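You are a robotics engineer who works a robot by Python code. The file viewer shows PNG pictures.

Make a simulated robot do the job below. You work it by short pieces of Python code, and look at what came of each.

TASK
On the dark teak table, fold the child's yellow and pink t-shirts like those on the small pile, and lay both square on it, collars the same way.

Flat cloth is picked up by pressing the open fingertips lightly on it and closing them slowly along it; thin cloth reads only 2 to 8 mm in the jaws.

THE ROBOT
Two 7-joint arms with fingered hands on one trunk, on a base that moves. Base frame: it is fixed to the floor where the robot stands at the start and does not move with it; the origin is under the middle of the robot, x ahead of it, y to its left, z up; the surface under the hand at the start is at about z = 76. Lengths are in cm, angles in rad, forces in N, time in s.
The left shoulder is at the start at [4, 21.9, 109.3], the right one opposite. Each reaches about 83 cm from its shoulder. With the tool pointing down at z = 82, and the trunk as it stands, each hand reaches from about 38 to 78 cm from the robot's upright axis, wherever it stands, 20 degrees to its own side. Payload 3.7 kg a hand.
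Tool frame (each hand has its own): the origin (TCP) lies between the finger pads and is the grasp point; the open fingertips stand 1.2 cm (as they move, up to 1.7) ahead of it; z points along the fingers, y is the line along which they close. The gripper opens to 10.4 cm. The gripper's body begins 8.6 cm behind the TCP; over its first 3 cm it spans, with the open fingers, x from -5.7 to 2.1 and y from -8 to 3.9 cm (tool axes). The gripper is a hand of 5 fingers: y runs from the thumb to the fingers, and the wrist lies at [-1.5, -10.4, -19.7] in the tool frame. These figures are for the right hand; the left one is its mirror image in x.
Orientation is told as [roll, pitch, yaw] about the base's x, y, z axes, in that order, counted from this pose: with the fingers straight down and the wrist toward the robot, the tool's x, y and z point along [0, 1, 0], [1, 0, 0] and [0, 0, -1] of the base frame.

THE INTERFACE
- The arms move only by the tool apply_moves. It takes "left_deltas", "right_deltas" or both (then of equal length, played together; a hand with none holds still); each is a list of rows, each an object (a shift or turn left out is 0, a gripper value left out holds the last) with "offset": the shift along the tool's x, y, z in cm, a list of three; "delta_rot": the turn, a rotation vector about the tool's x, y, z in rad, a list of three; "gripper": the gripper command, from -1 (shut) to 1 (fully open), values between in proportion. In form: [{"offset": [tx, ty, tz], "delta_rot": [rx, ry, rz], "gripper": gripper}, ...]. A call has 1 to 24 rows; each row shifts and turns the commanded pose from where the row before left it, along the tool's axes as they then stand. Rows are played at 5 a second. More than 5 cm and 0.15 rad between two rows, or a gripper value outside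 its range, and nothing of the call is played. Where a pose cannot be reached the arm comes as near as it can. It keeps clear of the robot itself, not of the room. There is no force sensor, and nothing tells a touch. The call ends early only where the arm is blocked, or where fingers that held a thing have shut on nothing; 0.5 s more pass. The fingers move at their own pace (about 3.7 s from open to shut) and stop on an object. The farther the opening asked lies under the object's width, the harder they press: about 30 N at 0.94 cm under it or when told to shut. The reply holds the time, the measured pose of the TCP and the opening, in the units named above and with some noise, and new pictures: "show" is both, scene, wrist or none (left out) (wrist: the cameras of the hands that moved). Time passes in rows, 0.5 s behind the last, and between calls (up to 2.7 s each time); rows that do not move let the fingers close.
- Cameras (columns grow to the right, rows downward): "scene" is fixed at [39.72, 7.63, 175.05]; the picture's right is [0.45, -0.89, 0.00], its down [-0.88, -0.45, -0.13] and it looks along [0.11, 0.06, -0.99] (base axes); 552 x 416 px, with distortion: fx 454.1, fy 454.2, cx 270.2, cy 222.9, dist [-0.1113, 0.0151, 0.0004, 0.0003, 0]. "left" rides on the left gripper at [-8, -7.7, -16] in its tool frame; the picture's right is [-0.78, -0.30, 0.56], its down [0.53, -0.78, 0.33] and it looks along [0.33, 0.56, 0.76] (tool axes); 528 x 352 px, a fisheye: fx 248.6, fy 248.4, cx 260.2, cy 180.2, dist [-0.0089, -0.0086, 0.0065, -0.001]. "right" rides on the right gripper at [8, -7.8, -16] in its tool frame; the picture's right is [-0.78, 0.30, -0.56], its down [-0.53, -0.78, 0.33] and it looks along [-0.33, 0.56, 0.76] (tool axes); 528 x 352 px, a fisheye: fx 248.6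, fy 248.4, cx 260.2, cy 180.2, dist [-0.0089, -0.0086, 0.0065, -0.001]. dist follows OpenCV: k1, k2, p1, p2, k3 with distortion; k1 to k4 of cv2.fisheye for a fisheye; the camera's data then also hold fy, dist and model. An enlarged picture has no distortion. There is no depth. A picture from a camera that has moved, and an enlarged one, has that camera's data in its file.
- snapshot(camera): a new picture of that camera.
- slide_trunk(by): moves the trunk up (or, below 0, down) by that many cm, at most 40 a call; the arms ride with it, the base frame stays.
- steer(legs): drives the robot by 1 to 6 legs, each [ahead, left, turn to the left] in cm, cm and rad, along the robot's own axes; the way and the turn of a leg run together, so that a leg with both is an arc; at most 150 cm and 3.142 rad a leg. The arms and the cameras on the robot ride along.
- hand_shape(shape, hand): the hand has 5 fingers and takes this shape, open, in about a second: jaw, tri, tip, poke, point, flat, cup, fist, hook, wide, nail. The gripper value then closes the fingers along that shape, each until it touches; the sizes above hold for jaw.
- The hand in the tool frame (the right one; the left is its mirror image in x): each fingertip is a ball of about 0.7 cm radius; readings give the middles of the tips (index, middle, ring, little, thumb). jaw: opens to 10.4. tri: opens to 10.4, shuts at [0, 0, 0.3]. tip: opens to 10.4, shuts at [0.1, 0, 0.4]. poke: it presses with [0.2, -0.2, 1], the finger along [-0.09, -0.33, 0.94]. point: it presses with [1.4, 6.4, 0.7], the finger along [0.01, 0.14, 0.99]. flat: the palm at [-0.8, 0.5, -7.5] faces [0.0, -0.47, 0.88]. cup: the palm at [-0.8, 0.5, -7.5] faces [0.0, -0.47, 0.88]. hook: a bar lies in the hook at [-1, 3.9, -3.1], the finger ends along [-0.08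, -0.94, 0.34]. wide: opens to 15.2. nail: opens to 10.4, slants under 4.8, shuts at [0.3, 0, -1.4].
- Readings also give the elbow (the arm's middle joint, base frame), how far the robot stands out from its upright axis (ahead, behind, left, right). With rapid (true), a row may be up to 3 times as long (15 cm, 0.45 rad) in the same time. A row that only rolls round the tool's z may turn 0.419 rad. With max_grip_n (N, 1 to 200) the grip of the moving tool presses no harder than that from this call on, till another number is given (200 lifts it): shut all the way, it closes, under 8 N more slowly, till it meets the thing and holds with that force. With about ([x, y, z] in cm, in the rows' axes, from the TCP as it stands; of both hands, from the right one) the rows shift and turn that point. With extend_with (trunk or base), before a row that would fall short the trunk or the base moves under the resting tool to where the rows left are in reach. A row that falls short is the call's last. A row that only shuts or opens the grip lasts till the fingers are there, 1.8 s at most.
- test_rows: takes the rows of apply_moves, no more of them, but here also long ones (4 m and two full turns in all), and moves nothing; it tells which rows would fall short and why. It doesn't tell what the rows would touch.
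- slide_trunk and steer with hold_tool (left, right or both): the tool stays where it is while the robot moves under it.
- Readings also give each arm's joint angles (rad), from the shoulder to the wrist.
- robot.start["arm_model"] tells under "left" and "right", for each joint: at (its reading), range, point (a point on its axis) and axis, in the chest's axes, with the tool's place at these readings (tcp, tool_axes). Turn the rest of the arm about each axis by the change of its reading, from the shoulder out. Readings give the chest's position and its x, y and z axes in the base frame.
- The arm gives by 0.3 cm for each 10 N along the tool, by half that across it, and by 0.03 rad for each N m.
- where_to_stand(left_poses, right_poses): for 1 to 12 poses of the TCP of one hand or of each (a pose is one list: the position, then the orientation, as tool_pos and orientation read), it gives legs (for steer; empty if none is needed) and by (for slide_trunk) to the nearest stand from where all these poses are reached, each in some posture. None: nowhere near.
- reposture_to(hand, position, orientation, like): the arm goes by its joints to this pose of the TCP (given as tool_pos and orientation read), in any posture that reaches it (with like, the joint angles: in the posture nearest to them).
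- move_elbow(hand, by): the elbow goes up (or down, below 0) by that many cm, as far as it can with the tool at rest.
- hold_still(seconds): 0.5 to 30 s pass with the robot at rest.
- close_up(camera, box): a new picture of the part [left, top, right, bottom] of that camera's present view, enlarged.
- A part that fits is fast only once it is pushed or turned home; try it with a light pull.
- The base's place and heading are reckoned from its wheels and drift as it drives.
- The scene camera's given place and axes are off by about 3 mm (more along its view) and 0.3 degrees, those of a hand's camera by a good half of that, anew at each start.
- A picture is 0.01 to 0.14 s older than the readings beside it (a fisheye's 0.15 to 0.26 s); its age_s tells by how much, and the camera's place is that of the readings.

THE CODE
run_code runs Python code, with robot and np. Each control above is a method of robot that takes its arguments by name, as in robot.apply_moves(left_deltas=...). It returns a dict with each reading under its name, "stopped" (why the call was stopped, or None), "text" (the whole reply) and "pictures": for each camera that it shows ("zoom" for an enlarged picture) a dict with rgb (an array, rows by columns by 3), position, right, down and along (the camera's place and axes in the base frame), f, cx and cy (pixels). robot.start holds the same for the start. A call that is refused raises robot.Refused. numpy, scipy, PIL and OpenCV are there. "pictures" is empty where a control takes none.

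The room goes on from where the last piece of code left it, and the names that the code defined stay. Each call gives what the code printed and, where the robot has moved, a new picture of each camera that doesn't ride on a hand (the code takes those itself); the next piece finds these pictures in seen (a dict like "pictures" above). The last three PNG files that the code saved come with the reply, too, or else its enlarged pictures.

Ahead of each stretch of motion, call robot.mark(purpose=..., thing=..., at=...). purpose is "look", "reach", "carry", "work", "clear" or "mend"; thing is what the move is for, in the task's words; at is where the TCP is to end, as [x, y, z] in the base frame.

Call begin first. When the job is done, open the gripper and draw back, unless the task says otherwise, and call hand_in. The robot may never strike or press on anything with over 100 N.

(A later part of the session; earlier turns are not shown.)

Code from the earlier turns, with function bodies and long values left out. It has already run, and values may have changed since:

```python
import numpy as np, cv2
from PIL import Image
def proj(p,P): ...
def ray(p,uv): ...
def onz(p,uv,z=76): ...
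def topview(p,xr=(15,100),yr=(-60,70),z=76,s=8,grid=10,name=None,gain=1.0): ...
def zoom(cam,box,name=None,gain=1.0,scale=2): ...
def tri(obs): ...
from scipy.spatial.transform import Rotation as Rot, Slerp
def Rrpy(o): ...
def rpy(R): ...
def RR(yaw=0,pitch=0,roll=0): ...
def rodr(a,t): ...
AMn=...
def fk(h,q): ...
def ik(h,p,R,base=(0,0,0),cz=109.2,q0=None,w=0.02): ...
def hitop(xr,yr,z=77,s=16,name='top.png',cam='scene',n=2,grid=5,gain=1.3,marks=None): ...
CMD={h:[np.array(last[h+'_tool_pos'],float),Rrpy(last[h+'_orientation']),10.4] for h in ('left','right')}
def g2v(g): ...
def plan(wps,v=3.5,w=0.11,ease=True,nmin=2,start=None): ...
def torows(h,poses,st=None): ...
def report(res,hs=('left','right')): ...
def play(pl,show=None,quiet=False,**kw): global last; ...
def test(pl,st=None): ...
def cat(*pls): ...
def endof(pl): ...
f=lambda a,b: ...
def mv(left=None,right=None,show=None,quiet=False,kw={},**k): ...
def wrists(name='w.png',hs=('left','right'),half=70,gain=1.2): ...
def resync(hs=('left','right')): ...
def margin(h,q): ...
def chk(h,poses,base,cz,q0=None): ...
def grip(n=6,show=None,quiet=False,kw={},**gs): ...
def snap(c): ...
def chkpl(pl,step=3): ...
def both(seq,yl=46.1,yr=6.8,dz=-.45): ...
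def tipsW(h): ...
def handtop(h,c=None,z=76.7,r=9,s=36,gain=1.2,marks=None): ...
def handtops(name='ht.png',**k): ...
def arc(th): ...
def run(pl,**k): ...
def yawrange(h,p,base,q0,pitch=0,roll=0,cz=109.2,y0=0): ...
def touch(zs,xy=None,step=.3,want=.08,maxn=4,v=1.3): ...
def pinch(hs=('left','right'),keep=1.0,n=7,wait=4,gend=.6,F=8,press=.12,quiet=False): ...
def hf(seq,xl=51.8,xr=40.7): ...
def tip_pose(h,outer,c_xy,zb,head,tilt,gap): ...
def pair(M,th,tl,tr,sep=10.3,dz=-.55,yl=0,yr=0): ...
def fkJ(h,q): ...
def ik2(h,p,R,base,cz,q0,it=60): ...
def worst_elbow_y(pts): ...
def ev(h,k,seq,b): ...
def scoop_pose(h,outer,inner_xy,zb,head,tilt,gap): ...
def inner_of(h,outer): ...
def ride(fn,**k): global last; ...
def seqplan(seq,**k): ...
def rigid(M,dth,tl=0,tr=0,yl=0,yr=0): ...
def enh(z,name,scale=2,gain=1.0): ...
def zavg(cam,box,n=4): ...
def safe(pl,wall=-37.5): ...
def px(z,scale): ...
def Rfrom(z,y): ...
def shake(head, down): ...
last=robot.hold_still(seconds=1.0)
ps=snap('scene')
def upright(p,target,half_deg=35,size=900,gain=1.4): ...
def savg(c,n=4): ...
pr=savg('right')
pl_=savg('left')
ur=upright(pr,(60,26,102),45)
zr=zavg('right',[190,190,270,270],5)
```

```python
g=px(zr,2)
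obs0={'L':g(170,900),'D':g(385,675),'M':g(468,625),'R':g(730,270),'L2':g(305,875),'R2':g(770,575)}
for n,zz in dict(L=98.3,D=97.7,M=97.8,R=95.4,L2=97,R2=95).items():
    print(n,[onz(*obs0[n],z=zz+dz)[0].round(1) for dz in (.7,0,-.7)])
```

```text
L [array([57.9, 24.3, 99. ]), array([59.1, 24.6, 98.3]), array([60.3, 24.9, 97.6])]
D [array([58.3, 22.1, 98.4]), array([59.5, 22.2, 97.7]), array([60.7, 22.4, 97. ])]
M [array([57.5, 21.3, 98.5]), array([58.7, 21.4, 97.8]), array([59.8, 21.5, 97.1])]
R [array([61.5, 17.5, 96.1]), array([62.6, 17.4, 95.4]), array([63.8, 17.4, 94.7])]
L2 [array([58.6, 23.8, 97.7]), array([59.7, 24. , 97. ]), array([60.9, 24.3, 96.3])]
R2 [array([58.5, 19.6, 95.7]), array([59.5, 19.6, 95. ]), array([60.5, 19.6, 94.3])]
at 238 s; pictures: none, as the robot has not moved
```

```python
print(AMn['right']['rg'])
b=last['robot x, y, heading']; base=(b[0],b[1],np.degrees(b[2])); cz=last['chest position'][2]
q0=np.array(last['right_joint angles'])
for P in [(60.5,23.5,100),(60.5,10,100),(60.5,2,100)]:
  print(P)
  for down in (0,12,30,45,60):
    s=''
    for head in (27,15,5,-5,-15,-30):
        q,e,pts,_=ik2('right',P,shake(head,down),base,cz,q0); m=margin('right',q)
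        s+=' h%3d:%s%.2f/j%d e(%3.0f,%3.0f)'%(head,'ERR' if e>.2 else '   ',m[0],m[1],pts[3][1],pts[3][2])
    print(' down',down,s)
```

```text
[[-1.15  2.97]
 [-0.4   2.57]
 [-2.57  2.57]
 [ 0.03  2.51]
 [-2.86  2.86]
 [-2.01  2.01]
 [-3.    3.  ]]
(60.5, 23.5, 100)
 down 0  h 27:   0.33/j7 e( -0, 87) h 15:   0.26/j7 e(  3, 89) h  5:   0.14/j2 e(  7, 90) h -5:ERR0.02/j2 e( 11, 92) h-15:ERR0.02/j2 e( 11, 95) h-30:ERR0.02/j2 e( 10,102)
 down 12  h 27:   0.38/j7 e( -3, 93) h 15:   0.27/j6 e(  3, 92) h  5:   0.15/j2 e(  7, 93) h -5:ERR0.02/j2 e( 11, 94) h-15:ERR0.02/j2 e( 11, 97) h-30:ERR0.02/j2 e( 10,102)
 down 30  h 27:   0.26/j6 e(  1, 93) h 15:   0.13/j6 e(  5, 95) h  5:   0.04/j6 e(  8, 97) h -5:ERR0.02/j2 e( 11, 99) h-15:ERR0.02/j2 e( 11,103) h-30:ERR0.02/j2 e( 11,107)
 down 45  h 27:   0.12/j6 e(  0,102) h 15:   0.06/j6 e(  2,107) h  5:ERR0.02/j6 e(  6,108) h -5:ERR0.02/j6 e(  9,111) h-15:ERR0.02/j2 e( 11,111) h-30:ERR0.02/j2 e( 10,109)
 down 60  h 27:   0.29/j6 e(  1,115) h 15:   0.22/j2 e(  5,117) h  5:   0.10/j2 e(  8,117) h -5:ERR0.02/j2 e( 11,114) h-15:ERR0.02/j2 e( 11,113) h-30:ERR0.02/j6 e( 10,110)
(60.5, 10, 100)
 down 0  h 27:   0.34/j7 e(-13, 87) h 15:   0.33/j7 e( -8, 86) h  5:   0.33/j7 e( -4, 87) h -5:   0.33/j6 e(  1, 86) h-15:   0.20/j2 e(  5, 88) h-30:   0.02/j2 e( 10, 92)
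 down 12  h 27:   0.41/j7 e(-15, 92) h 15:   0.32/j6 e( -9, 90) h  5:   0.33/j6 e( -2, 87) h -5:   0.27/j2 e(  3, 87) h-15:   0.16/j2 e(  6, 89) h-30:ERR0.02/j2 e( 10, 93)
 down 30  h 27:   0.30/j6 e(-12, 94) h 15:   0.29/j6 e(  1, 87) h  5:   0.21/j6 e(  3, 89) h -5:   0.14/j6 e(  6, 90) h-15:   0.07/j2 e(  9, 92) h-30:ERR0.02/j2 e( 10, 96)
 down 45  h 27:   0.23/j6 e(-14,105) h 15:   0.13/j6 e(  4, 91) h  5:   0.07/j6 e(  6, 92) h -5:   0.03/j6 e(  8, 94) h-15:ERR0.02/j2 e( 10, 95) h-30:ERR0.02/j2 e(  9,100)
 down 60  h 27:   0.32/j6 e(-12,115) h 15:   0.32/j6 e( -8,119) h  5:ERR0.02/j6 e(  9, 96) h -5:ERR0.02/j2 e(  9, 98) h-15:ERR0.02/j2 e(  9,100) h-30:ERR0.02/j2 e(  9,105)
(60.5, 2, 100)
 down 0  h 27:   0.34/j7 e(-18, 87) h 15:   0.34/j7 e(-14, 86) h  5:   0.33/j7 e(-11, 86) h -5:   0.34/j6 e( -7, 86) h-15:   0.34/j6 e( -1, 86) h-30:   0.19/j2 e(  5, 88)
 down 12  h 27:   0.40/j7 e(-21, 93) h 15:   0.40/j7 e(-17, 92) h  5:   0.33/j6 e(-10, 87) h -5:   0.33/j6 e( -3, 86) h-15:   0.29/j6 e(  2, 86) h-30:   0.15/j2 e(  6, 90)
 down 30  h 27:   0.41/j6 e(-19, 95) h 15:   0.23/j6 e(-11, 90) h  5:   0.30/j6 e(  0, 86) h -5:   0.23/j6 e(  3, 88) h-15:   0.17/j6 e(  5, 89) h-30:   0.06/j2 e(  8, 93)
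 down 45  h 27:   0.29/j6 e(-20,103) h 15:   0.13/j6 e(-18,105) h  5:   0.15/j6 e(  4, 90) h -5:   0.11/j6 e(  6, 91) h-15:   0.07/j6 e(  7, 93) h-30:ERR0.02/j2 e(  9, 97)
 down 60  h 27:   0.32/j6 e(-19,112) h 15:   0.32/j6 e(-16,118) h  5:   0.31/j7 e(-12,120) h -5:   0.02/j6 e(  8, 96) h-15:ERR0.02/j2 e(  9, 98) h-30:ERR0.02/j2 e(  9,101)
at 238 s; pictures: none, as the robot has not moved
```

```python
def shk(head,down,roll):
    R=shake(head,down); return rodr(R[:,2],np.radians(roll))@R
P=(60.5,22.5,99.5)
res=[]
for head in (5,12,20,28,36):
  for down in (15,30,45,60):
    for roll in (0,15,30,45):
        R=shk(head,down,roll); y=R[:,1]
        eff=np.degrees(np.arctan2(y[1],y[0]))+90
        q,e,pts,_=ik2('right',P,R,base,cz,q0); m=margin('right',q)
        if e<.2: res.append((round(eff),head,down,roll,round(np.degrees(np.arcsin(y[2]))),round(m[0],2),m[1],pts[3].round(0),q.round(2)))
for r in sorted(res,key=lambda r:r[0])[:32]: print(r)
```

```text
(-21, 20, 60, 45, -21, np.float64(0.08), 2, array([ 32.,   9., 114.]), array([ 1.74, -0.33, -1.42,  0.48,  1.13, -1.91,  2.83]))
(-15, 12, 60, 30, -14, np.float64(0.07), 2, array([ 32.,  10., 115.]), array([ 1.77, -0.33, -1.59,  0.54,  1.19, -1.89,  2.8 ]))
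(-13, 28, 60, 45, -21, np.float64(0.17), 2, array([ 33.,   6., 116.]), array([ 1.8 , -0.23, -1.62,  0.67,  1.36, -1.82,  2.81]))
(-8, 5, 60, 15, -7, np.float64(0.06), 2, array([ 32.,  10., 115.]), array([ 1.8 , -0.34, -1.73,  0.6 ,  1.23, -1.87,  2.73]))
(-7, 20, 30, 45, -38, np.float64(0.02), 6, array([31.,  8., 96.]), array([ 1.07, -0.3 , -0.61,  1.34, -0.2 , -1.99,  2.77]))
(-7, 20, 60, 30, -14, np.float64(0.17), 2, array([ 33.,   6., 116.]), array([ 1.82, -0.23, -1.71,  0.74,  1.33, -1.81,  2.78]))
(-5, 36, 60, 45, -21, np.float64(0.24), 2, array([ 34.,   4., 117.]), array([ 1.83, -0.16, -1.67,  0.79,  1.41, -1.75,  2.74]))
(-1, 12, 60, 15, -7, np.float64(0.15), 2, array([ 33.,   7., 117.]), array([ 1.84, -0.25, -1.78,  0.79,  1.29, -1.8 ,  2.73]))
(1, 5, 15, 15, -14, np.float64(0.08), 2, array([28.,  9., 92.]), array([ 0.93, -0.32, -0.85,  1.31, -0.71, -1.85,  2.72]))
(1, 28, 30, 45, -38, np.float64(0.05), 6, array([32.,  5., 96.]), array([ 1.09, -0.2 , -0.67,  1.42, -0.01, -1.96,  2.73]))
(1, 28, 60, 30, -14, np.float64(0.25), 2, array([ 33.,   4., 117.]), array([ 1.84, -0.15, -1.72,  0.89,  1.34, -1.74,  2.72]))
(1, 36, 45, 45, -30, np.float64(0.09), 6, array([ 35.,  -0., 107.]), array([ 1.46, -0.03, -1.07,  1.21,  0.71, -1.91,  2.84]))
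(4, 12, 15, 30, -29, np.float64(0.09), 2, array([28.,  8., 92.]), array([ 0.9 , -0.31, -0.73,  1.43, -0.59, -1.81,  2.77]))
(4, 12, 30, 15, -13, np.float64(0.04), 6, array([31.,  6., 96.]), array([ 1.08, -0.25, -0.87,  1.34, -0.35, -1.97,  2.56]))
(4, 20, 30, 30, -26, np.float64(0.04), 6, array([32.,  5., 96.]), array([ 1.1 , -0.2 , -0.81,  1.4 , -0.14, -1.97,  2.69]))
(5, 5, 15, 0, 0, np.float64(0.16), 2, array([29.,  7., 92.]), array([ 0.94, -0.25, -0.98,  1.33, -0.75, -1.82,  2.58]))
(5, 5, 30, 0, 0, np.float64(0.07), 6, array([30.,  8., 95.]), array([ 1.04, -0.29, -0.89,  1.28, -0.56, -1.94,  2.39]))
(5, 5, 60, 0, 0, np.float64(0.14), 2, array([ 33.,   7., 117.]), array([ 1.85, -0.26, -1.84,  0.85,  1.24, -1.8 ,  2.66]))
(5, 20, 15, 45, -43, np.float64(0.11), 2, array([28.,  8., 91.]), array([ 0.87, -0.29, -0.61,  1.54, -0.4 , -1.79,  2.8 ]))
(6, 28, 45, 30, -21, np.float64(0.09), 6, array([ 35.,   0., 107.]), array([ 1.48, -0.04, -1.19,  1.25,  0.64, -1.92,  2.81]))
(7, 20, 60, 15, -7, np.float64(0.24), 2, array([ 33.,   4., 117.]), array([ 1.85, -0.16, -1.77,  0.95,  1.28, -1.74,  2.69]))
(8, 12, 15, 15, -14, np.float64(0.18), 2, array([29.,  6., 92.]), array([ 0.93, -0.22, -0.9 ,  1.44, -0.59, -1.81,  2.68]))
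(9, 20, 45, 15, -11, np.float64(0.08), 6, array([ 35.,   1., 108.]), array([ 1.53, -0.05, -1.33,  1.26,  0.6 , -1.93,  2.78]))
(9, 36, 30, 45, -38, np.float64(0.11), 6, array([32.,  1., 97.]), array([ 1.12, -0.09, -0.73,  1.49,  0.18, -1.9 ,  2.71]))
(9, 36, 60, 30, -14, np.float64(0.3), 6, array([ 34.,   2., 117.]), array([ 1.83, -0.08, -1.67,  1.  ,  1.29, -1.7 ,  2.64]))
(12, 12, 15, 0, 0, np.float64(0.24), 6, array([29.,  4., 91.]), array([ 0.93, -0.16, -1.  ,  1.46, -0.66, -1.76,  2.54]))
(12, 12, 30, 0, 0, np.float64(0.12), 6, array([30.,  6., 94.]), array([ 1.01, -0.22, -0.9 ,  1.41, -0.51, -1.88,  2.33]))
(12, 12, 60, 0, 0, np.float64(0.22), 2, array([ 33.,   5., 117.]), array([ 1.86, -0.18, -1.81,  1.  ,  1.2 , -1.75,  2.63]))
(12, 20, 15, 30, -29, np.float64(0.2), 2, array([28.,  5., 91.]), array([ 0.9 , -0.21, -0.77,  1.55, -0.43, -1.77,  2.72]))
(12, 20, 30, 15, -13, np.float64(0.1), 6, array([31.,  4., 95.]), array([ 1.06, -0.17, -0.87,  1.46, -0.27, -1.91,  2.49]))
(12, 28, 30, 30, -26, np.float64(0.1), 6, array([32.,  2., 97.]), array([ 1.13, -0.09, -0.87,  1.49,  0.03, -1.91,  2.67]))
(13, 28, 15, 45, -43, np.float64(0.21), 2, array([28.,  5., 91.]), array([ 0.88, -0.19, -0.64,  1.62, -0.23, -1.76,  2.75]))
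at 238 s; pictures: none, as the robot has not moved
```

```python
ql=np.array(last['left_joint angles']); print(AMn['left']['rg'].T)
for P in [(62.3,26.5,132),(60,26.5,130.5),(58,24,130.5)]:
  print(P)
  for pitch in (-35,-45,-60):
    s=''
    for yaw in (42,52,60,68):
        q,e,pts,_=ik2('left',P,RR(yaw,pitch),base,cz,ql); m=margin('left',q)
        s+=' y%3d:%s%.2f/j%d e(%3.0f,%3.0f)'%(yaw,'ERR' if e>.2 else '   ',m[0],m[1],pts[3][1],pts[3][2])
    print(' pitch',pitch,s)
for roll in (-40,-25,25,40):
    R=RR(45,-45); R=rodr(R[:,2],np.radians(roll))@R
    q,e,pts,_=ik2('left',(62.3,26.5,132),R,base,cz,ql)
    print(roll,'ridge heading',np.degrees(np.arctan2(R[1,0],R[0,0])).round()-90,'tilt',np.degrees(np.arcsin(R[2,0])).round(),e.round(2),margin('left',q),q)
print(last['left_fingertips'],last['left_finger_gap'])
wrists('w.png',('left',),half=50,gain=1.6)
```

```text
[[-1.15 -0.4  -2.57  0.03 -2.86 -2.01 -3.  ]
 [ 2.97  2.57  2.57  2.51  2.86  2.01  3.  ]]
(62.3, 26.5, 132)
 pitch -35  y 42:   0.14/j2 e( 31,127) y 52:ERR0.13/j2 e( 31,127) y 60:ERR0.12/j6 e( 31,126) y 68:ERR0.03/j6 e( 31,126)
 pitch -45  y 42:   0.26/j2 e( 35,128) y 52:ERR0.02/j2 e( 27,125) y 60:ERR0.11/j2 e( 30,125) y 68:ERR0.06/j6 e( 31,125)
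 pitch -60  y 42:   0.29/j6 e( 36,129) y 52:   0.16/j2 e( 31,125) y 60:ERR0.02/j2 e( 27,122) y 68:ERR0.10/j2 e( 30,123)
(60, 26.5, 130.5)
 pitch -35  y 42:   0.27/j2 e( 35,131) y 52:   0.05/j2 e( 28,127) y 60:ERR0.09/j6 e( 30,126) y 68:ERR0.02/j6 e( 31,126)
 pitch -45  y 42:   0.30/j2 e( 36,132) y 52:   0.14/j2 e( 31,129) y 60:ERR0.02/j2 e( 27,125) y 68:ERR0.02/j6 e( 30,125)
 pitch -60  y 42:   0.30/j2 e( 36,132) y 52:   0.17/j2 e( 32,130) y 60:   0.08/j2 e( 29,125) y 68:ERR0.02/j2 e( 27,122)
(58, 24, 130.5)
 pitch -35  y 42:   0.22/j2 e( 33,132) y 52:ERR0.02/j2 e( 27,127) y 60:ERR0.04/j6 e( 29,127) y 68:ERR0.02/j6 e( 30,127)
 pitch -45  y 42:   0.24/j2 e( 34,132) y 52:   0.09/j2 e( 29,129) y 60:ERR0.02/j2 e( 27,125) y 68:ERR0.02/j6 e( 29,125)
 pitch -60  y 42:   0.24/j2 e( 34,133) y 52:   0.11/j2 e( 30,130) y 60:   0.02/j2 e( 28,126) y 68:ERR0.02/j2 e( 27,122)
-40 ridge heading 76.0 tilt -27.0 7.67 (np.float64(0.020000000000000018), 6) [ 2.14 -0.27 -1.57  0.35  0.44 -1.99  1.71]
-25 ridge heading 63.0 tilt -17.0 4.38 (np.float64(0.09823943886441966), 2) [ 2.15 -0.3  -1.57  0.35  0.45 -1.87  1.49]
25 ridge heading 27.0 tilt 17.0 0.0 (np.float64(0.35177805032886056), 6) [ 2.17 -0.02 -1.47  0.92  0.62 -1.66  0.86]
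40 ridge heading 14.0 tilt 27.0 0.0 (np.float64(0.4374476433128476), 6) [ 2.17  0.05 -1.43  0.98  0.72 -1.57  0.62]
[[-0.63, 0.86, 0.26], [1.02, 0.79, 0.26], [2.67, 0.49, -0.06], [4.34, 0.79, -1.22], [-0.07, -0.55, 0.11]] 0.68
at 238 s; pictures: w.png
```

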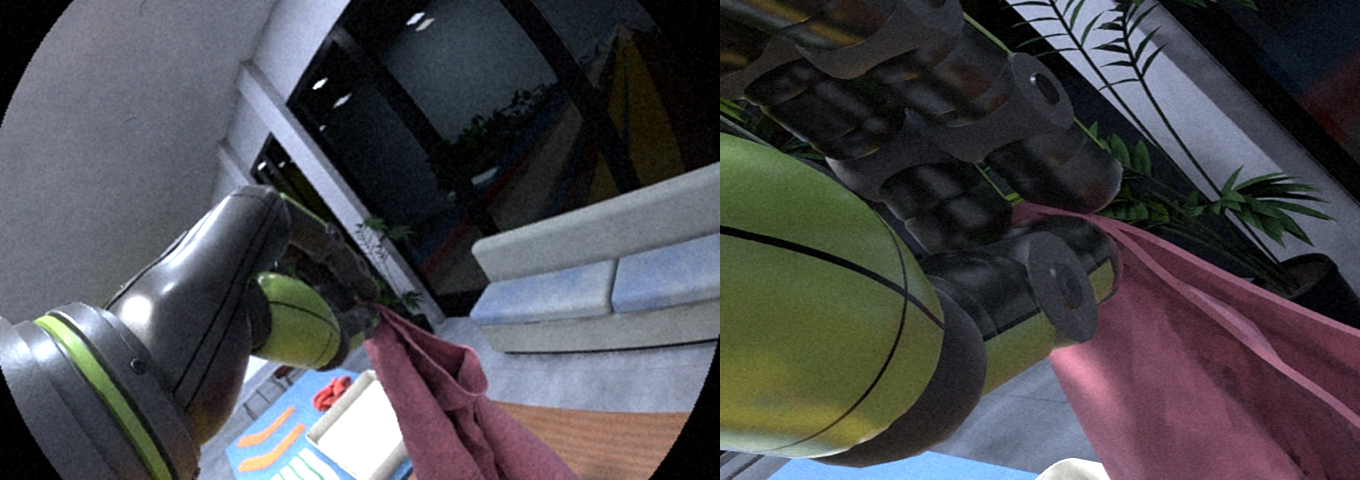

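```python
ps=snap('scene')
print('collar tip',tri([(ps,(358/2,315/2)),(pr,(316/2,676/2))]))
print('R tip',tri([(ps,(551/2,277/2)),obs0['R']]))
zs=zavg('scene',[230,90,310,170],5); enh(zs,'a.png',1.6,1.1); print(zs['rgb'].shape)
Rg=shk(8,13,15); print(Rg, np.degrees(np.arctan2(Rg[1,1],Rg[0,1]))+90)
Tg=np.array([61.3,21.4,99.5])
pre=Tg-4.5*Rg[:,2]
pl=plan({'right':[(pre,Rg,8.2),(Tg,Rg,8.2)]},v=2.5)
print(safe(pl)); chkpl(pl)
```

```text
collar tip (array([ 50.83,  30.35, 101.93]), [0.01, 0.01])
R tip (array([62.78, 17.89, 95.44]), [0.46, 0.46])
(417, 552, 3)
[[ 0.25  0.08  0.96]
 [-0.23 -0.96  0.14]
 [ 0.94 -0.25 -0.22]] 4.550644195144642
  right margin 0.05 j6 row 3 emax 0.00 elbow zmin 90 ymin -6 end [29.36  5.4  92.51]
  7 rows: ['every row is in reach']
True
right 0:0.15/j6 3:0.05/j6 6:0.18/j6 6:0.18/j6 q [ 0.96 -0.21 -0.93  1.39 -0.59 -1.83  2.77]
at 238 s; pictures: scene, a.png
```

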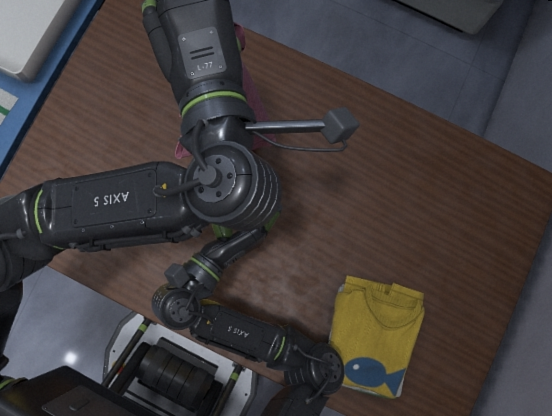

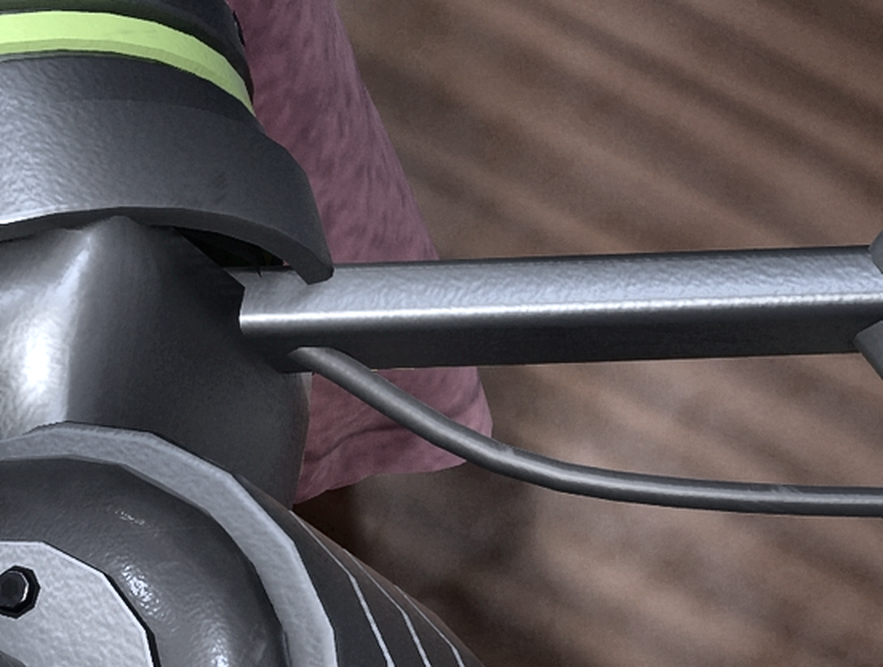

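```python
Rg=shk(9,12,15); Tg=np.array([61.3,21.3,99.5]); pre=Tg-4.2*Rg[:,2]
robot.mark(purpose='reach',thing='pink t-shirt hem corner',at=list(map(float,Tg)))
pl=plan({'right':[(pre,Rg,8.2)]},v=2.0,w=.08)
run(pl)
print(tipsW('right'))
pr2=savg('right',3)
c=proj(pr2,np.array([60,21.5,98.])); zr2=zavg('right',[int(c[0]-55),int(c[1]-55),int(c[0]+55),int(c[1]+55)],5); enh(zr2,'a.png',2,1.2)
ur=upright(pr2,(60,24,100),35); enh(ur,'b.png',1.1)
```

```text
right margin 0.05 j6 row 5 emax 0.00 elbow zmin 90 ymin -7 end [29.28  3.45 91.55]
  7 rows: ['every row is in reach']
right pos [ 57.23  20.74 100.35] err [-0.01  0.08 -0.02] rpy [ 77.6  14.5 -84.2] aerr 0.003 gap 8.4 q [ 0.97 -0.12 -1.04  1.62 -0.54 -2.    2.78]
t 240.5 stopped None chest [0.11, 19.19, 109.14] base [-0.52, 19.28, 0.002]
[[ 58.26  16.03  99.6 ]
 [ 57.84  16.39  98.07]
 [ 56.92  16.69  96.51]
 [ 55.39  16.92  95.48]
 [ 57.08  25.54 101.49]]
at 241 s; pictures: scene, a.png, b.png
```

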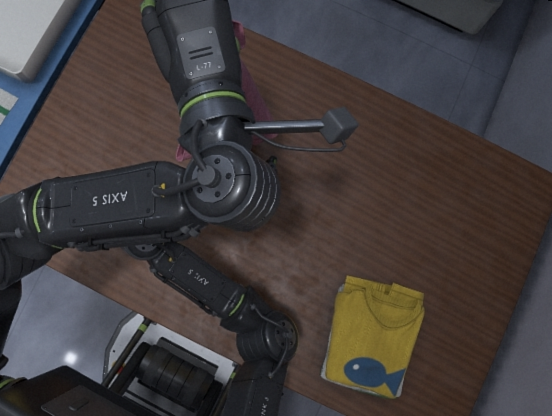

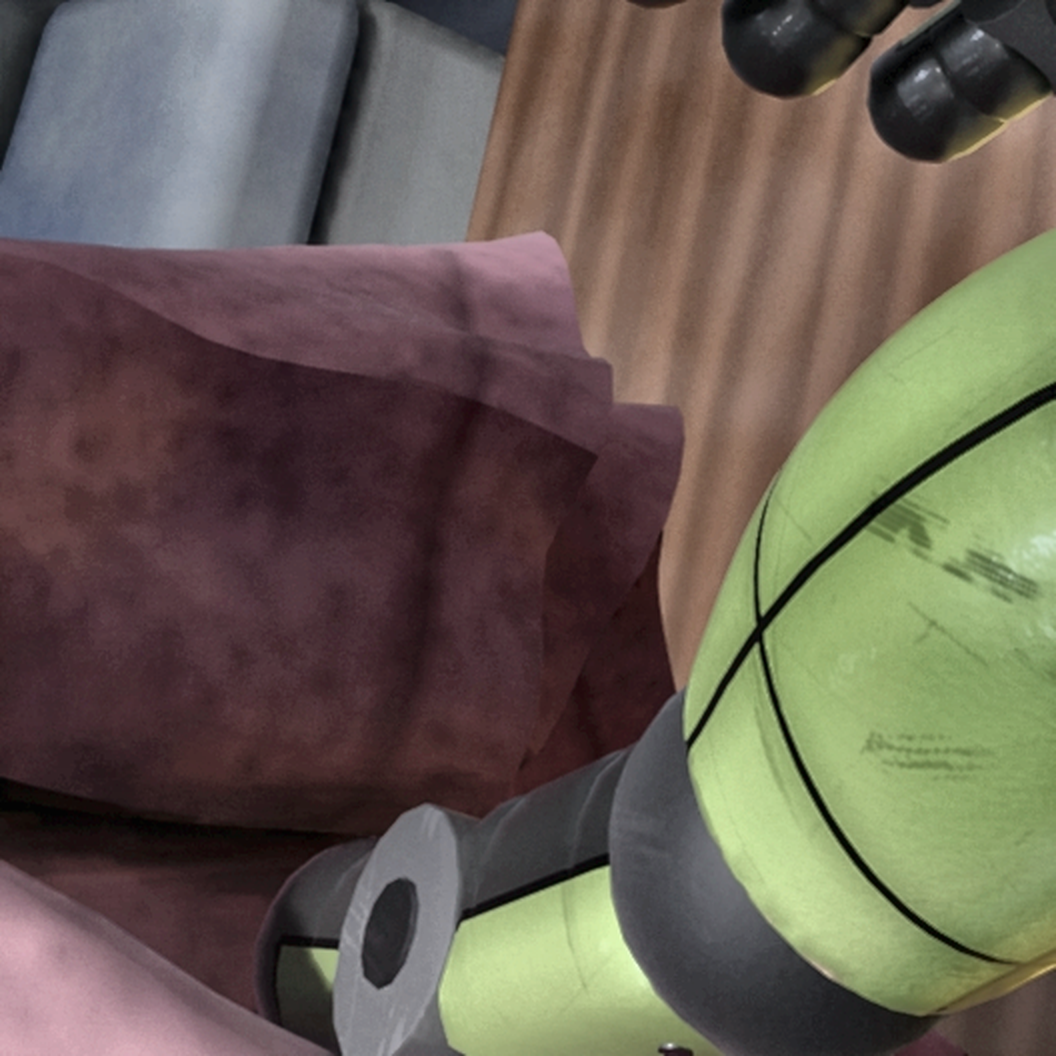

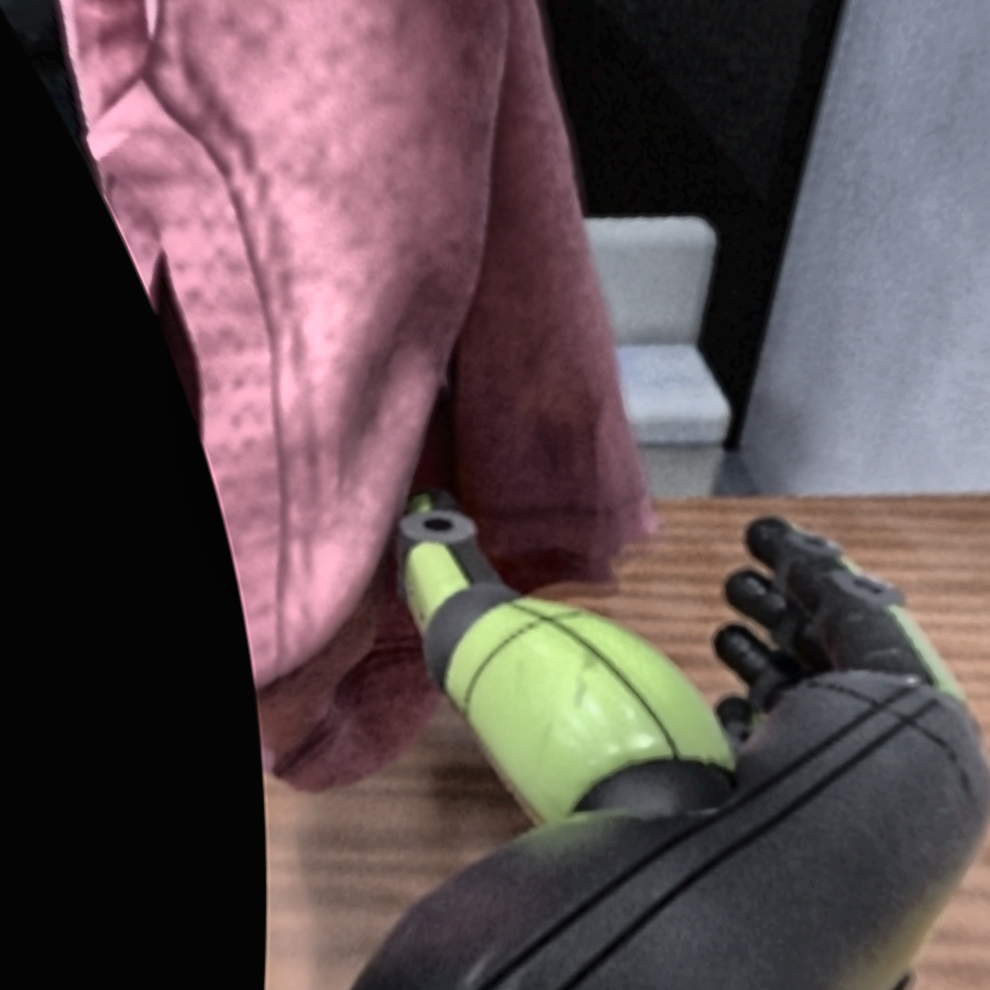

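```python
g2=px(zr2,2)
for n,uv in dict(M=(597,456),R=(548,235),D=(548,545),R2=(682,412),L=(505,835)).items():
    print(n,tri([obs0[n],g2(*uv)]), onz(*g2(*uv),z=dict(M=97.8,R=95.4,D=97.7,R2=95,L=98.3)[n]))
ps=snap('scene'); print('collar tip',onz(ps,(358/2,315/2),101.9))
zs=zavg('scene',[150,110,310,200],5); enh(zs,'a.png',2,1.1)
```

```text
M (array([59.35, 21.25, 97.66]), [0.31, 0.31]) [[59.53 21.03 97.8 ]]
R (array([66.  , 17.16, 93.51]), [0.14, 0.14]) [[63.92 17.72 95.4 ]]
D (array([60.02, 22.13, 97.57]), [0.22, 0.22]) [[60.11 21.97 97.7 ]]
R2 (array([63.6 , 19.52, 92.38]), [0.29, 0.29]) [[61.25 19.89 95.  ]]
L (array([59.53, 24.77, 98.03]), [0.04, 0.04]) [[59.19 24.79 98.3 ]]
collar tip [[ 50.84  30.35 101.9 ]]
at 241 s; pictures: a.png
```

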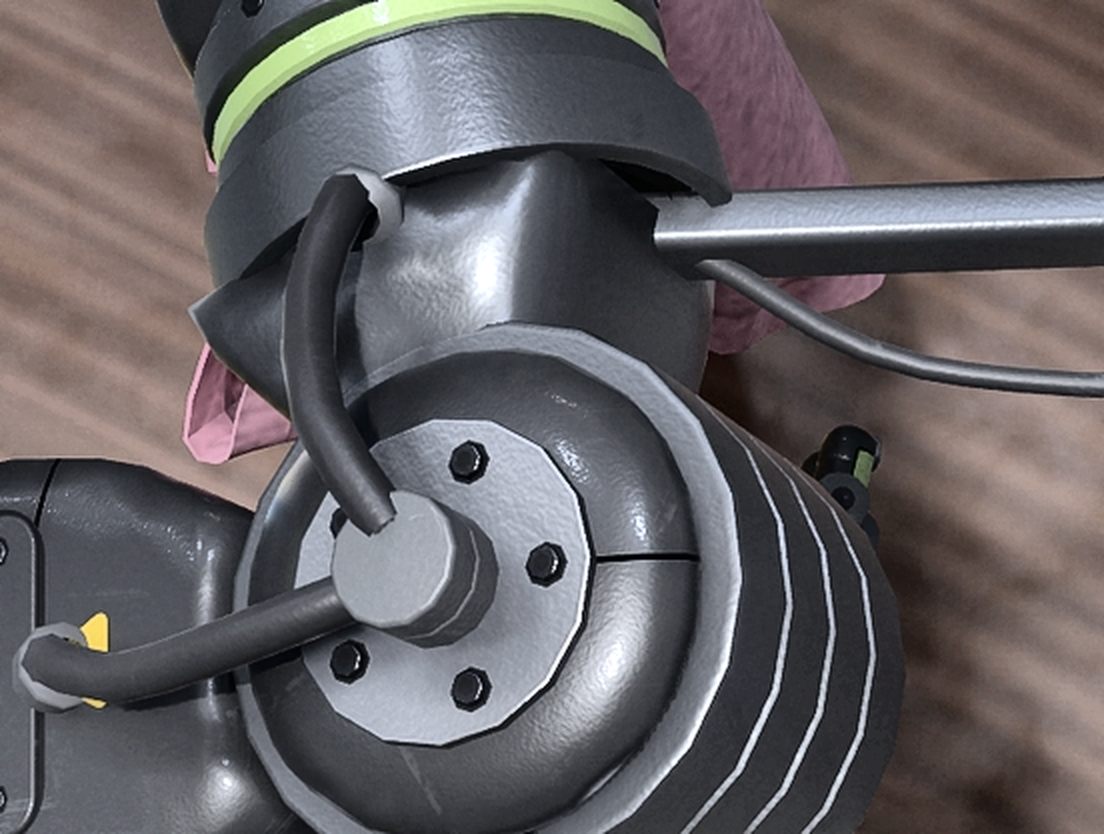

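```python
Tg=np.array([61.7,21.75,99.35])
robot.mark(purpose='reach',thing='pink t-shirt hem corner',at=list(map(float,Tg)))
pl=plan({'right':[(pre+np.array([2.3,.75,-.5]),Rg,8.0),(Tg,Rg,7.6)]},v=1.2,w=.08)
run(pl)
print(tipsW('right'))
pr3=savg('right',3)
c=proj(pr3,np.array([60.5,21.5,99.])); zr3=zavg('right',[int(c[0]-65),int(c[1]-65),int(c[0]+65),int(c[1]+65)],5); enh(zr3,'a.png',2,1.2)
zs=zavg('scene',[150,110,310,200],5); enh(zs,'b.png',2,1.1)
```

```text
right margin 0.05 j6 row 0 emax 0.00 elbow zmin 92 ymin 3 end [30.19  4.36 93.49]
  5 rows: ['every row is in reach']
right pos [61.68 21.79 99.34] err [-0.02  0.04 -0.01] rpy [ 77.7  14.3 -84.1] aerr 0.006 gap 7.64 q [ 1.11 -0.11 -1.15  1.41 -0.33 -1.9   2.96]
t 242.6 stopped None chest [0.13, 19.18, 109.18] base [-0.52, 19.28, 0.002]
[[ 62.62  17.3   98.7 ]
 [ 62.23  17.75  97.12]
 [ 61.42  18.03  95.61]
 [ 59.84  18.2   94.39]
 [ 61.52  26.18 100.44]]
at 244 s; pictures: scene, a.png, b.png
```

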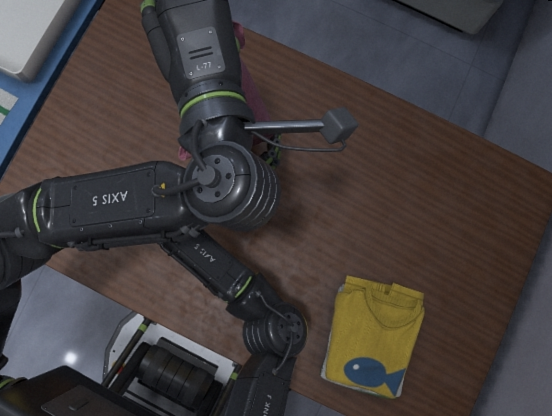

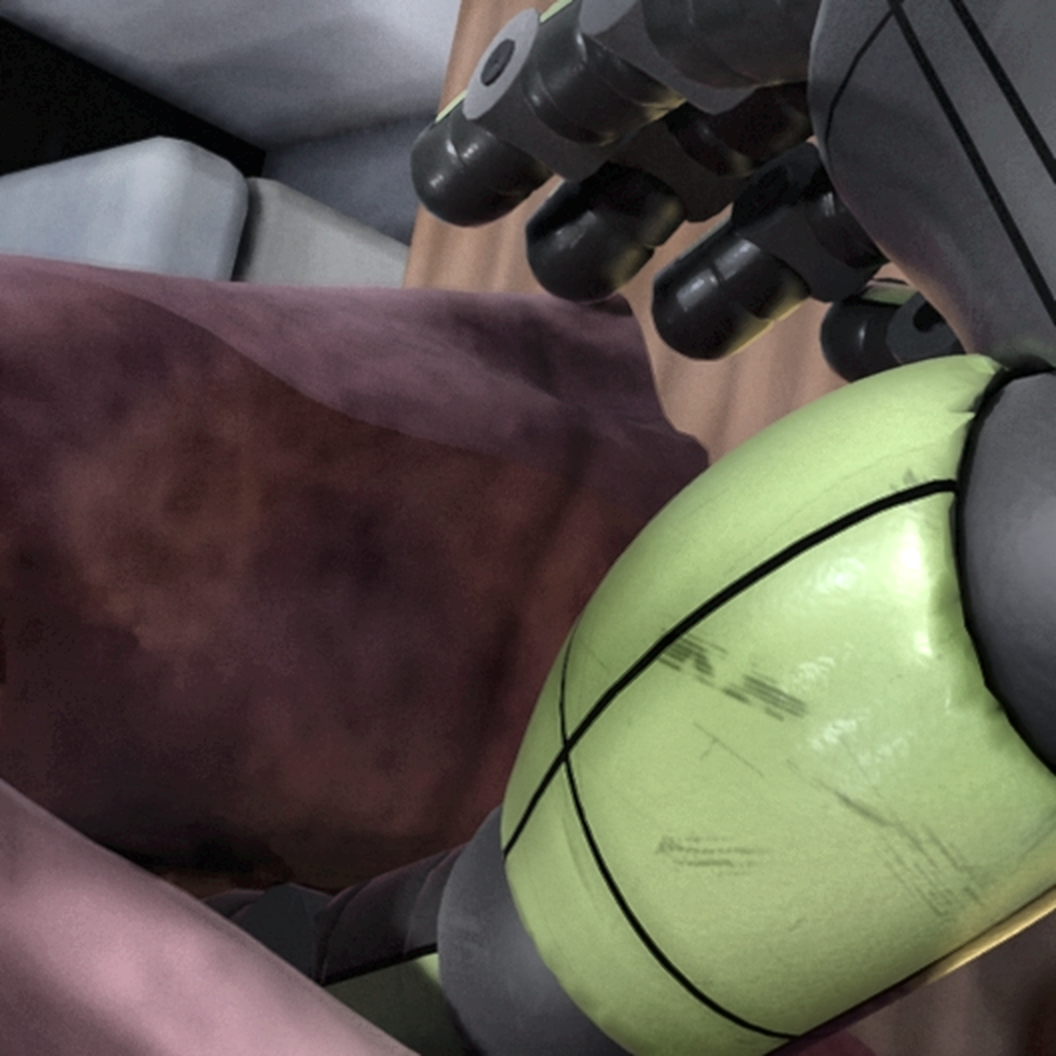

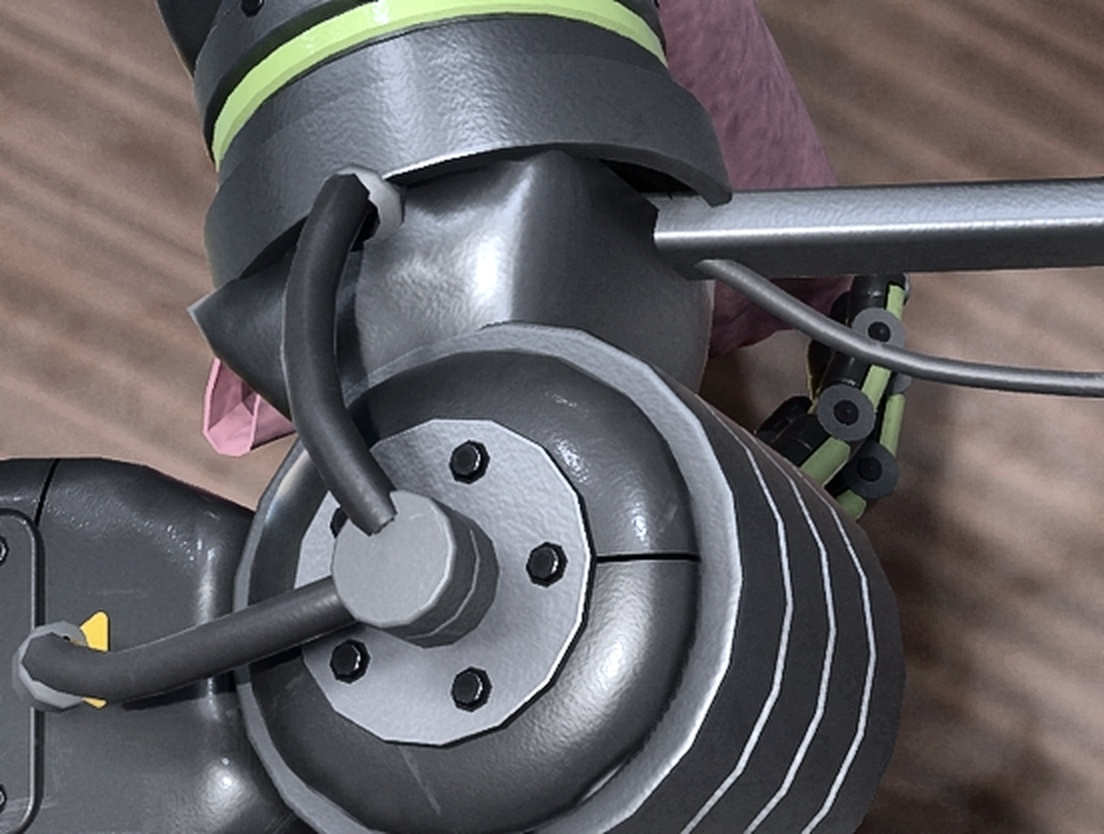

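```python
Te=np.array([62.7,22.5,99.7]); Re=shk(11,12,8)
robot.mark(purpose='reach',thing='pink t-shirt hem corner',at=list(map(float,Te)))
n=12; sl=Slerp([0,1],Rot.from_matrix([Rg,Re]))
rows=[(Tg+(Te-Tg)*min(1,u*1.25),sl(u).as_matrix(),7.6*(1-u)) for u in np.linspace(0,1,n+1)[1:]]
rows+= [rows[-1]]*5
print(safe({'right':rows}))
play({'right':rows},max_grip_n=8)
print(last['right_fingertips'])
pr4=savg('right',3)
c=proj(pr4,np.array(last['right_tool_pos'])); zr4=zavg('right',[int(c[0]-65),int(c[1]-65),int(c[0]+65),int(c[1]+65)],5); enh(zr4,'a.png',2,1.2)
ur=upright(pr4,(61,24,101),40); enh(ur,'b.png',1.1)
```

```text
right margin 0.05 j7 row 0 emax 0.00 elbow zmin 96 ymin 2 end [32.22  2.35 96.64]
  17 rows: ['every row is in reach']
True
right pos [62.7  22.52 99.67] err [ 0.    0.02 -0.03] rpy [ 78.1   7.9 -80.6] aerr 0.004 gap 1.12 q [ 1.22 -0.07 -1.31  1.38 -0.21 -1.87  2.99]
t 247.9 stopped None chest [0.14, 19.18, 109.13] base [-0.52, 19.28, 0.002]
[[0.59, 1.19, 0.28], [-1.19, 1.11, 0.32], [-2.85, 0.88, -0.05], [-4.16, 1.12, -1.21], [0.04, -0.51, 0.11]]
at 249 s; pictures: scene, a.png, b.png
```

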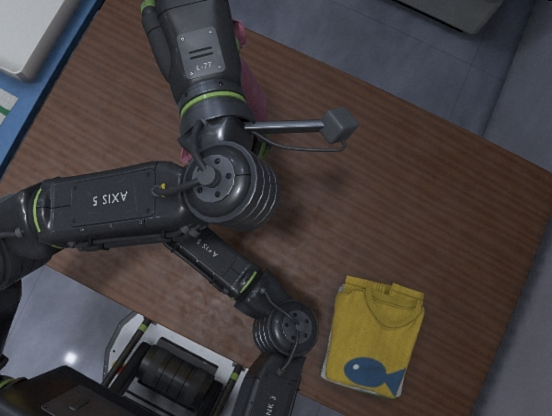

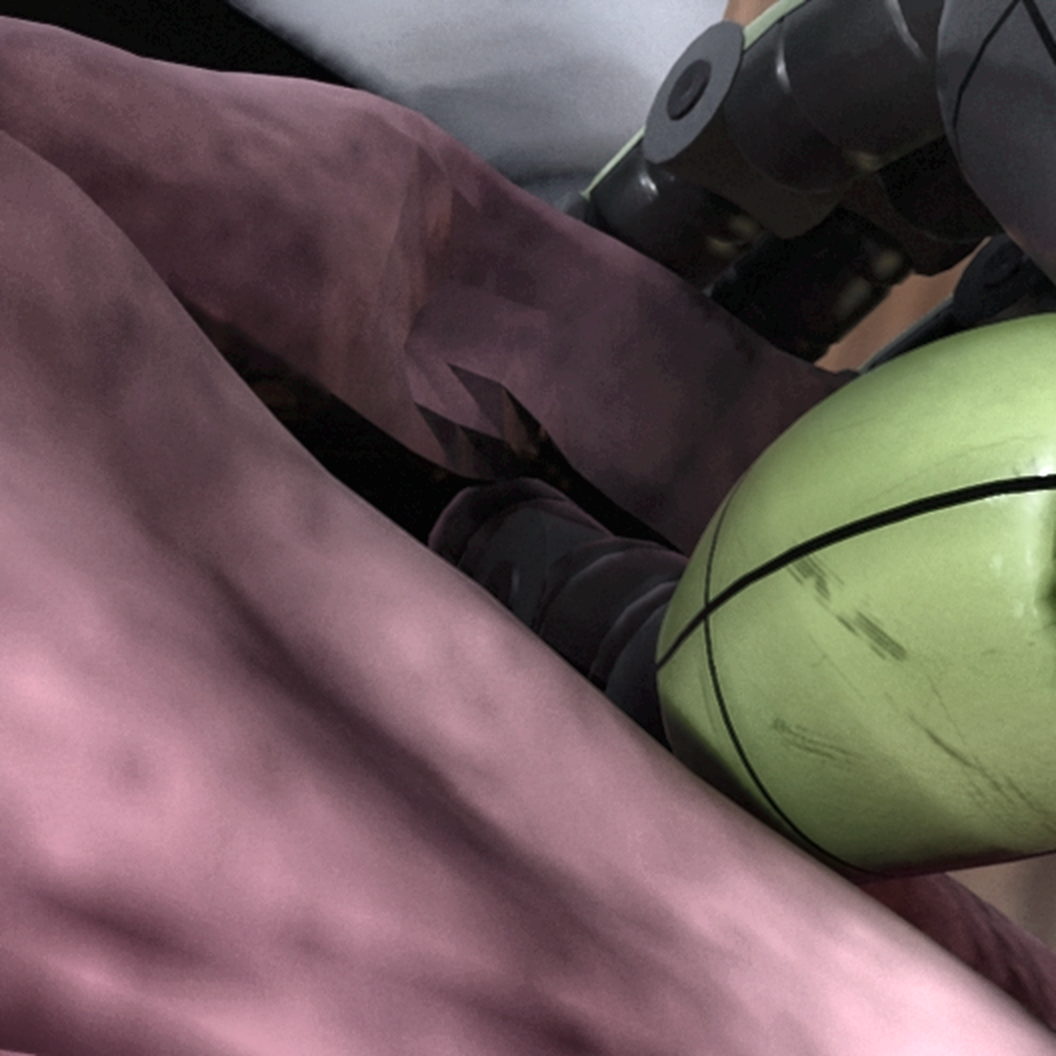

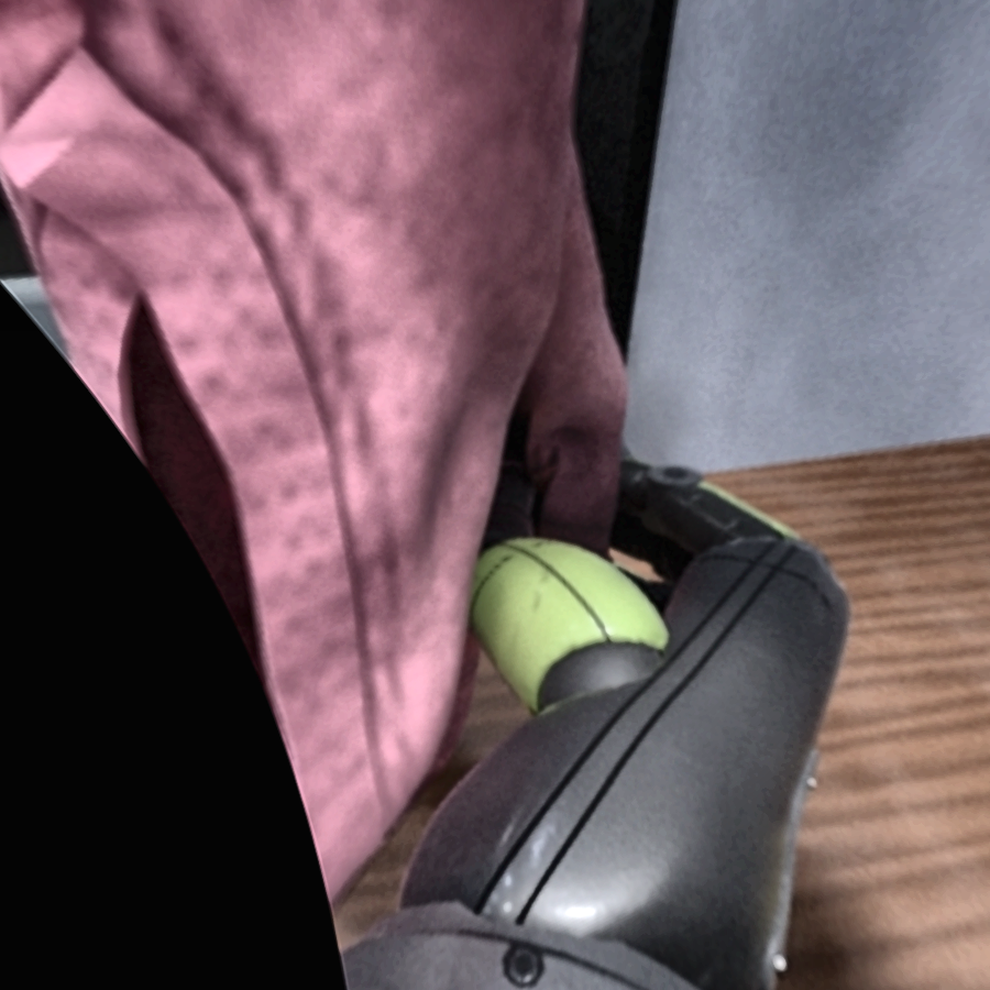

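```python
b=last['robot x, y, heading']; base=(b[0],b[1],np.degrees(b[2])); cz=last['chest position'][2]
ql=np.array(last['left_joint angles']); qr=np.array(last['right_joint angles'])
def track(h,poses,q,base=base,cz=cz,n=5):
    p0,R0=poses[0]; out=[]
    for p1,R1 in poses[1:]:
        sl=Slerp([0,1],Rot.from_matrix([R0,R1])); w=(9,0); em=0
        for t in np.linspace(0,1,n+1)[1:]:
            q,e,pts,_=ik2(h,np.array(p0)*(1-t)+np.array(p1)*t,sl(t).as_matrix(),base,cz,q); m=margin(h,q); em=max(em,e)
            if m[0]<w[0]: w=m
        print('  ',h,np.round(p1,0),'e%.1f'%em,'m%.2f/j%d'%w,'elbow',pts[3].round(0),'q',q.round(2)); p0,R0=p1,R1
    return q
for pitch in (-45,-60,-75):
    print('pitch',pitch)
    track('left',[(CMD['left'][0],CMD['left'][1]),((45,33,131),RR(25,pitch)),((29,36,130),RR(10,pitch)),((50,36,110),RR(10,-40)),((73,36,86),RR(0,-30))],ql)
for Rn in (RR(30,-45,10),RR(20,-60,15),RR(40,-60,0)):
    print(Rn[:,2],Rn[:,0])
    track('right',[(CMD['right'][0],CMD['right'][1]),((54,13,105),shake(40,20)),((42,8,112),Rn),((29,7,116),Rn),((45,6,100),RR(15,-35,10)),((60,6,79),RR(0,-10,10))],qr)
```

```text
pitch -45
   left [ 45  33 131] e0.0 m0.26/j1 elbow [ 16.  53. 136.] q [ 2.7   0.46 -1.82  1.89  1.18 -1.74  1.58]
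   left [ 29  36 130] e0.0 m0.13/j6 elbow [ 11.  62. 131.] q [ 2.79  0.81 -1.36  2.3   1.49 -1.88  1.5 ]
   left [ 50  36 110] e0.0 m0.08/j4 elbow [ 22.  62. 124.] q [ 2.27  0.77 -1.97  2.31  0.67 -1.51  1.79]
   left [73 36 86] e0.0 m0.33/j4 elbow [ 33.  53. 111.] q [ 1.65  0.44 -2.13  1.24  0.32 -0.64  1.82]
pitch -60
   left [ 45  33 131] e0.0 m0.23/j6 elbow [ 16.  53. 136.] q [ 2.73  0.44 -1.92  2.07  0.94 -1.77  1.75]
   left [ 29  36 130] e0.3 m0.02/j4 elbow [ 11.  63. 131.] q [ 2.79  0.81 -1.37  2.49  1.27 -1.91  1.61]
   left [ 50  36 110] e1.9 m0.02/j4 elbow [ 22.  61. 125.] q [ 2.31  0.76 -2.01  2.31  0.68 -1.49  1.82]
   left [73 36 86] e0.0 m0.33/j4 elbow [ 33.  53. 111.] q [ 1.67  0.43 -2.17  1.24  0.32 -0.63  1.85]
pitch -75
   left [ 45  33 131] e0.0 m0.17/j6 elbow [ 15.  51. 137.] q [ 2.77  0.37 -2.1   2.2   0.7  -1.84  1.95]
   left [ 29  36 130] e6.6 m0.02/j4 elbow [ 11.  63. 131.] q [ 2.81  0.81 -1.48  2.49  0.99 -1.96  1.73]
   left [ 50  36 110] e6.8 m0.02/j4 elbow [ 21.  61. 127.] q [ 2.41  0.72 -2.12  2.31  0.7  -1.43  1.88]
   left [73 36 86] e0.0 m0.33/j4 elbow [ 33.  52. 112.] q [ 1.69  0.42 -2.22  1.24  0.32 -0.62  1.9 ]
[ 0.52  0.5  -0.7 ] [-0.6   0.79  0.12]
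   right [ 54  13 105] e0.0 m0.29/j6 elbow [ 27. -11.  89.] q [ 0.82  0.3  -0.69  2.19 -0.07 -1.63  2.08]
   right [ 42   8 112] e0.0 m0.06/j4 elbow [ 17. -31. 105.] q [ 1.14  1.14 -0.67  2.44  0.98 -0.85  0.9 ]
   right [ 29   7 116] e11.3 m0.02/j4 elbow [  4. -35. 111.] q [ 1.3   1.59 -0.38  2.49  1.46 -0.77  1.05]
   right [ 45   6 100] e11.7 m0.02/j4 elbow [ 18. -30. 101.] q [ 0.95  1.08 -0.85  2.47  0.52 -1.06  1.14]
   right [60  6 79] e0.0 m0.17/j4 elbow [ 26. -20.  94.] q [ 0.94  0.62 -1.08  1.62  0.51 -1.03  1.02]
[ 0.7   0.53 -0.48] [-0.54  0.83  0.13]
   right [ 54  13 105] e0.0 m0.29/j6 elbow [ 27. -11.  89.] q [ 0.82  0.3  -0.69  2.19 -0.07 -1.63  2.08]
   right [ 42   8 112] e4.3 m0.02/j4 elbow [ 15. -32. 103.] q [ 0.94  1.19 -0.72  2.49  0.25 -0.75  1.37]
   right [ 29   7 116] e29.8 m0.02/j4 elbow [-20. -24. 109.] q [ 1.62  2.45 -0.86  2.49  0.29 -0.06  2.13]
   right [ 45   6 100] e25.8 m0.02/j4 elbow [ 18. -29.  97.] q [ 0.79  0.99 -0.66  2.47  0.54 -1.13  1.02]
   right [60  6 79] e0.0 m0.17/j4 elbow [ 25. -18.  91.] q [ 0.83  0.56 -0.91  1.62  0.47 -1.08  0.91]
[ 0.66  0.56 -0.5 ] [-0.64  0.77  0.  ]
   right [ 54  13 105] e0.0 m0.29/j6 elbow [ 27. -11.  89.] q [ 0.82  0.3  -0.69  2.19 -0.07 -1.63  2.08]
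   right [ 42   8 112] e0.5 m0.02/j4 elbow [ 13. -33. 105.] q [ 1.02  1.28 -0.8   2.49  0.36 -0.49  1.22]
   right [ 29   7 116] e21.6 m0.02/j4 elbow [-11. -31. 113.] q [ 1.43  2.12 -0.84  2.49  0.24 -0.13  1.92]
   right [ 45   6 100] e20.0 m0.02/j4 elbow [ 18. -28.  97.] q [ 0.76  0.97 -0.63  2.47  0.55 -1.14  0.99]
   right [60  6 79] e0.0 m0.17/j4 elbow [ 25. -18.  91.] q [ 0.81  0.55 -0.88  1.62  0.46 -1.09  0.89]
at 249 s; pictures: none, as the robot has not moved
```

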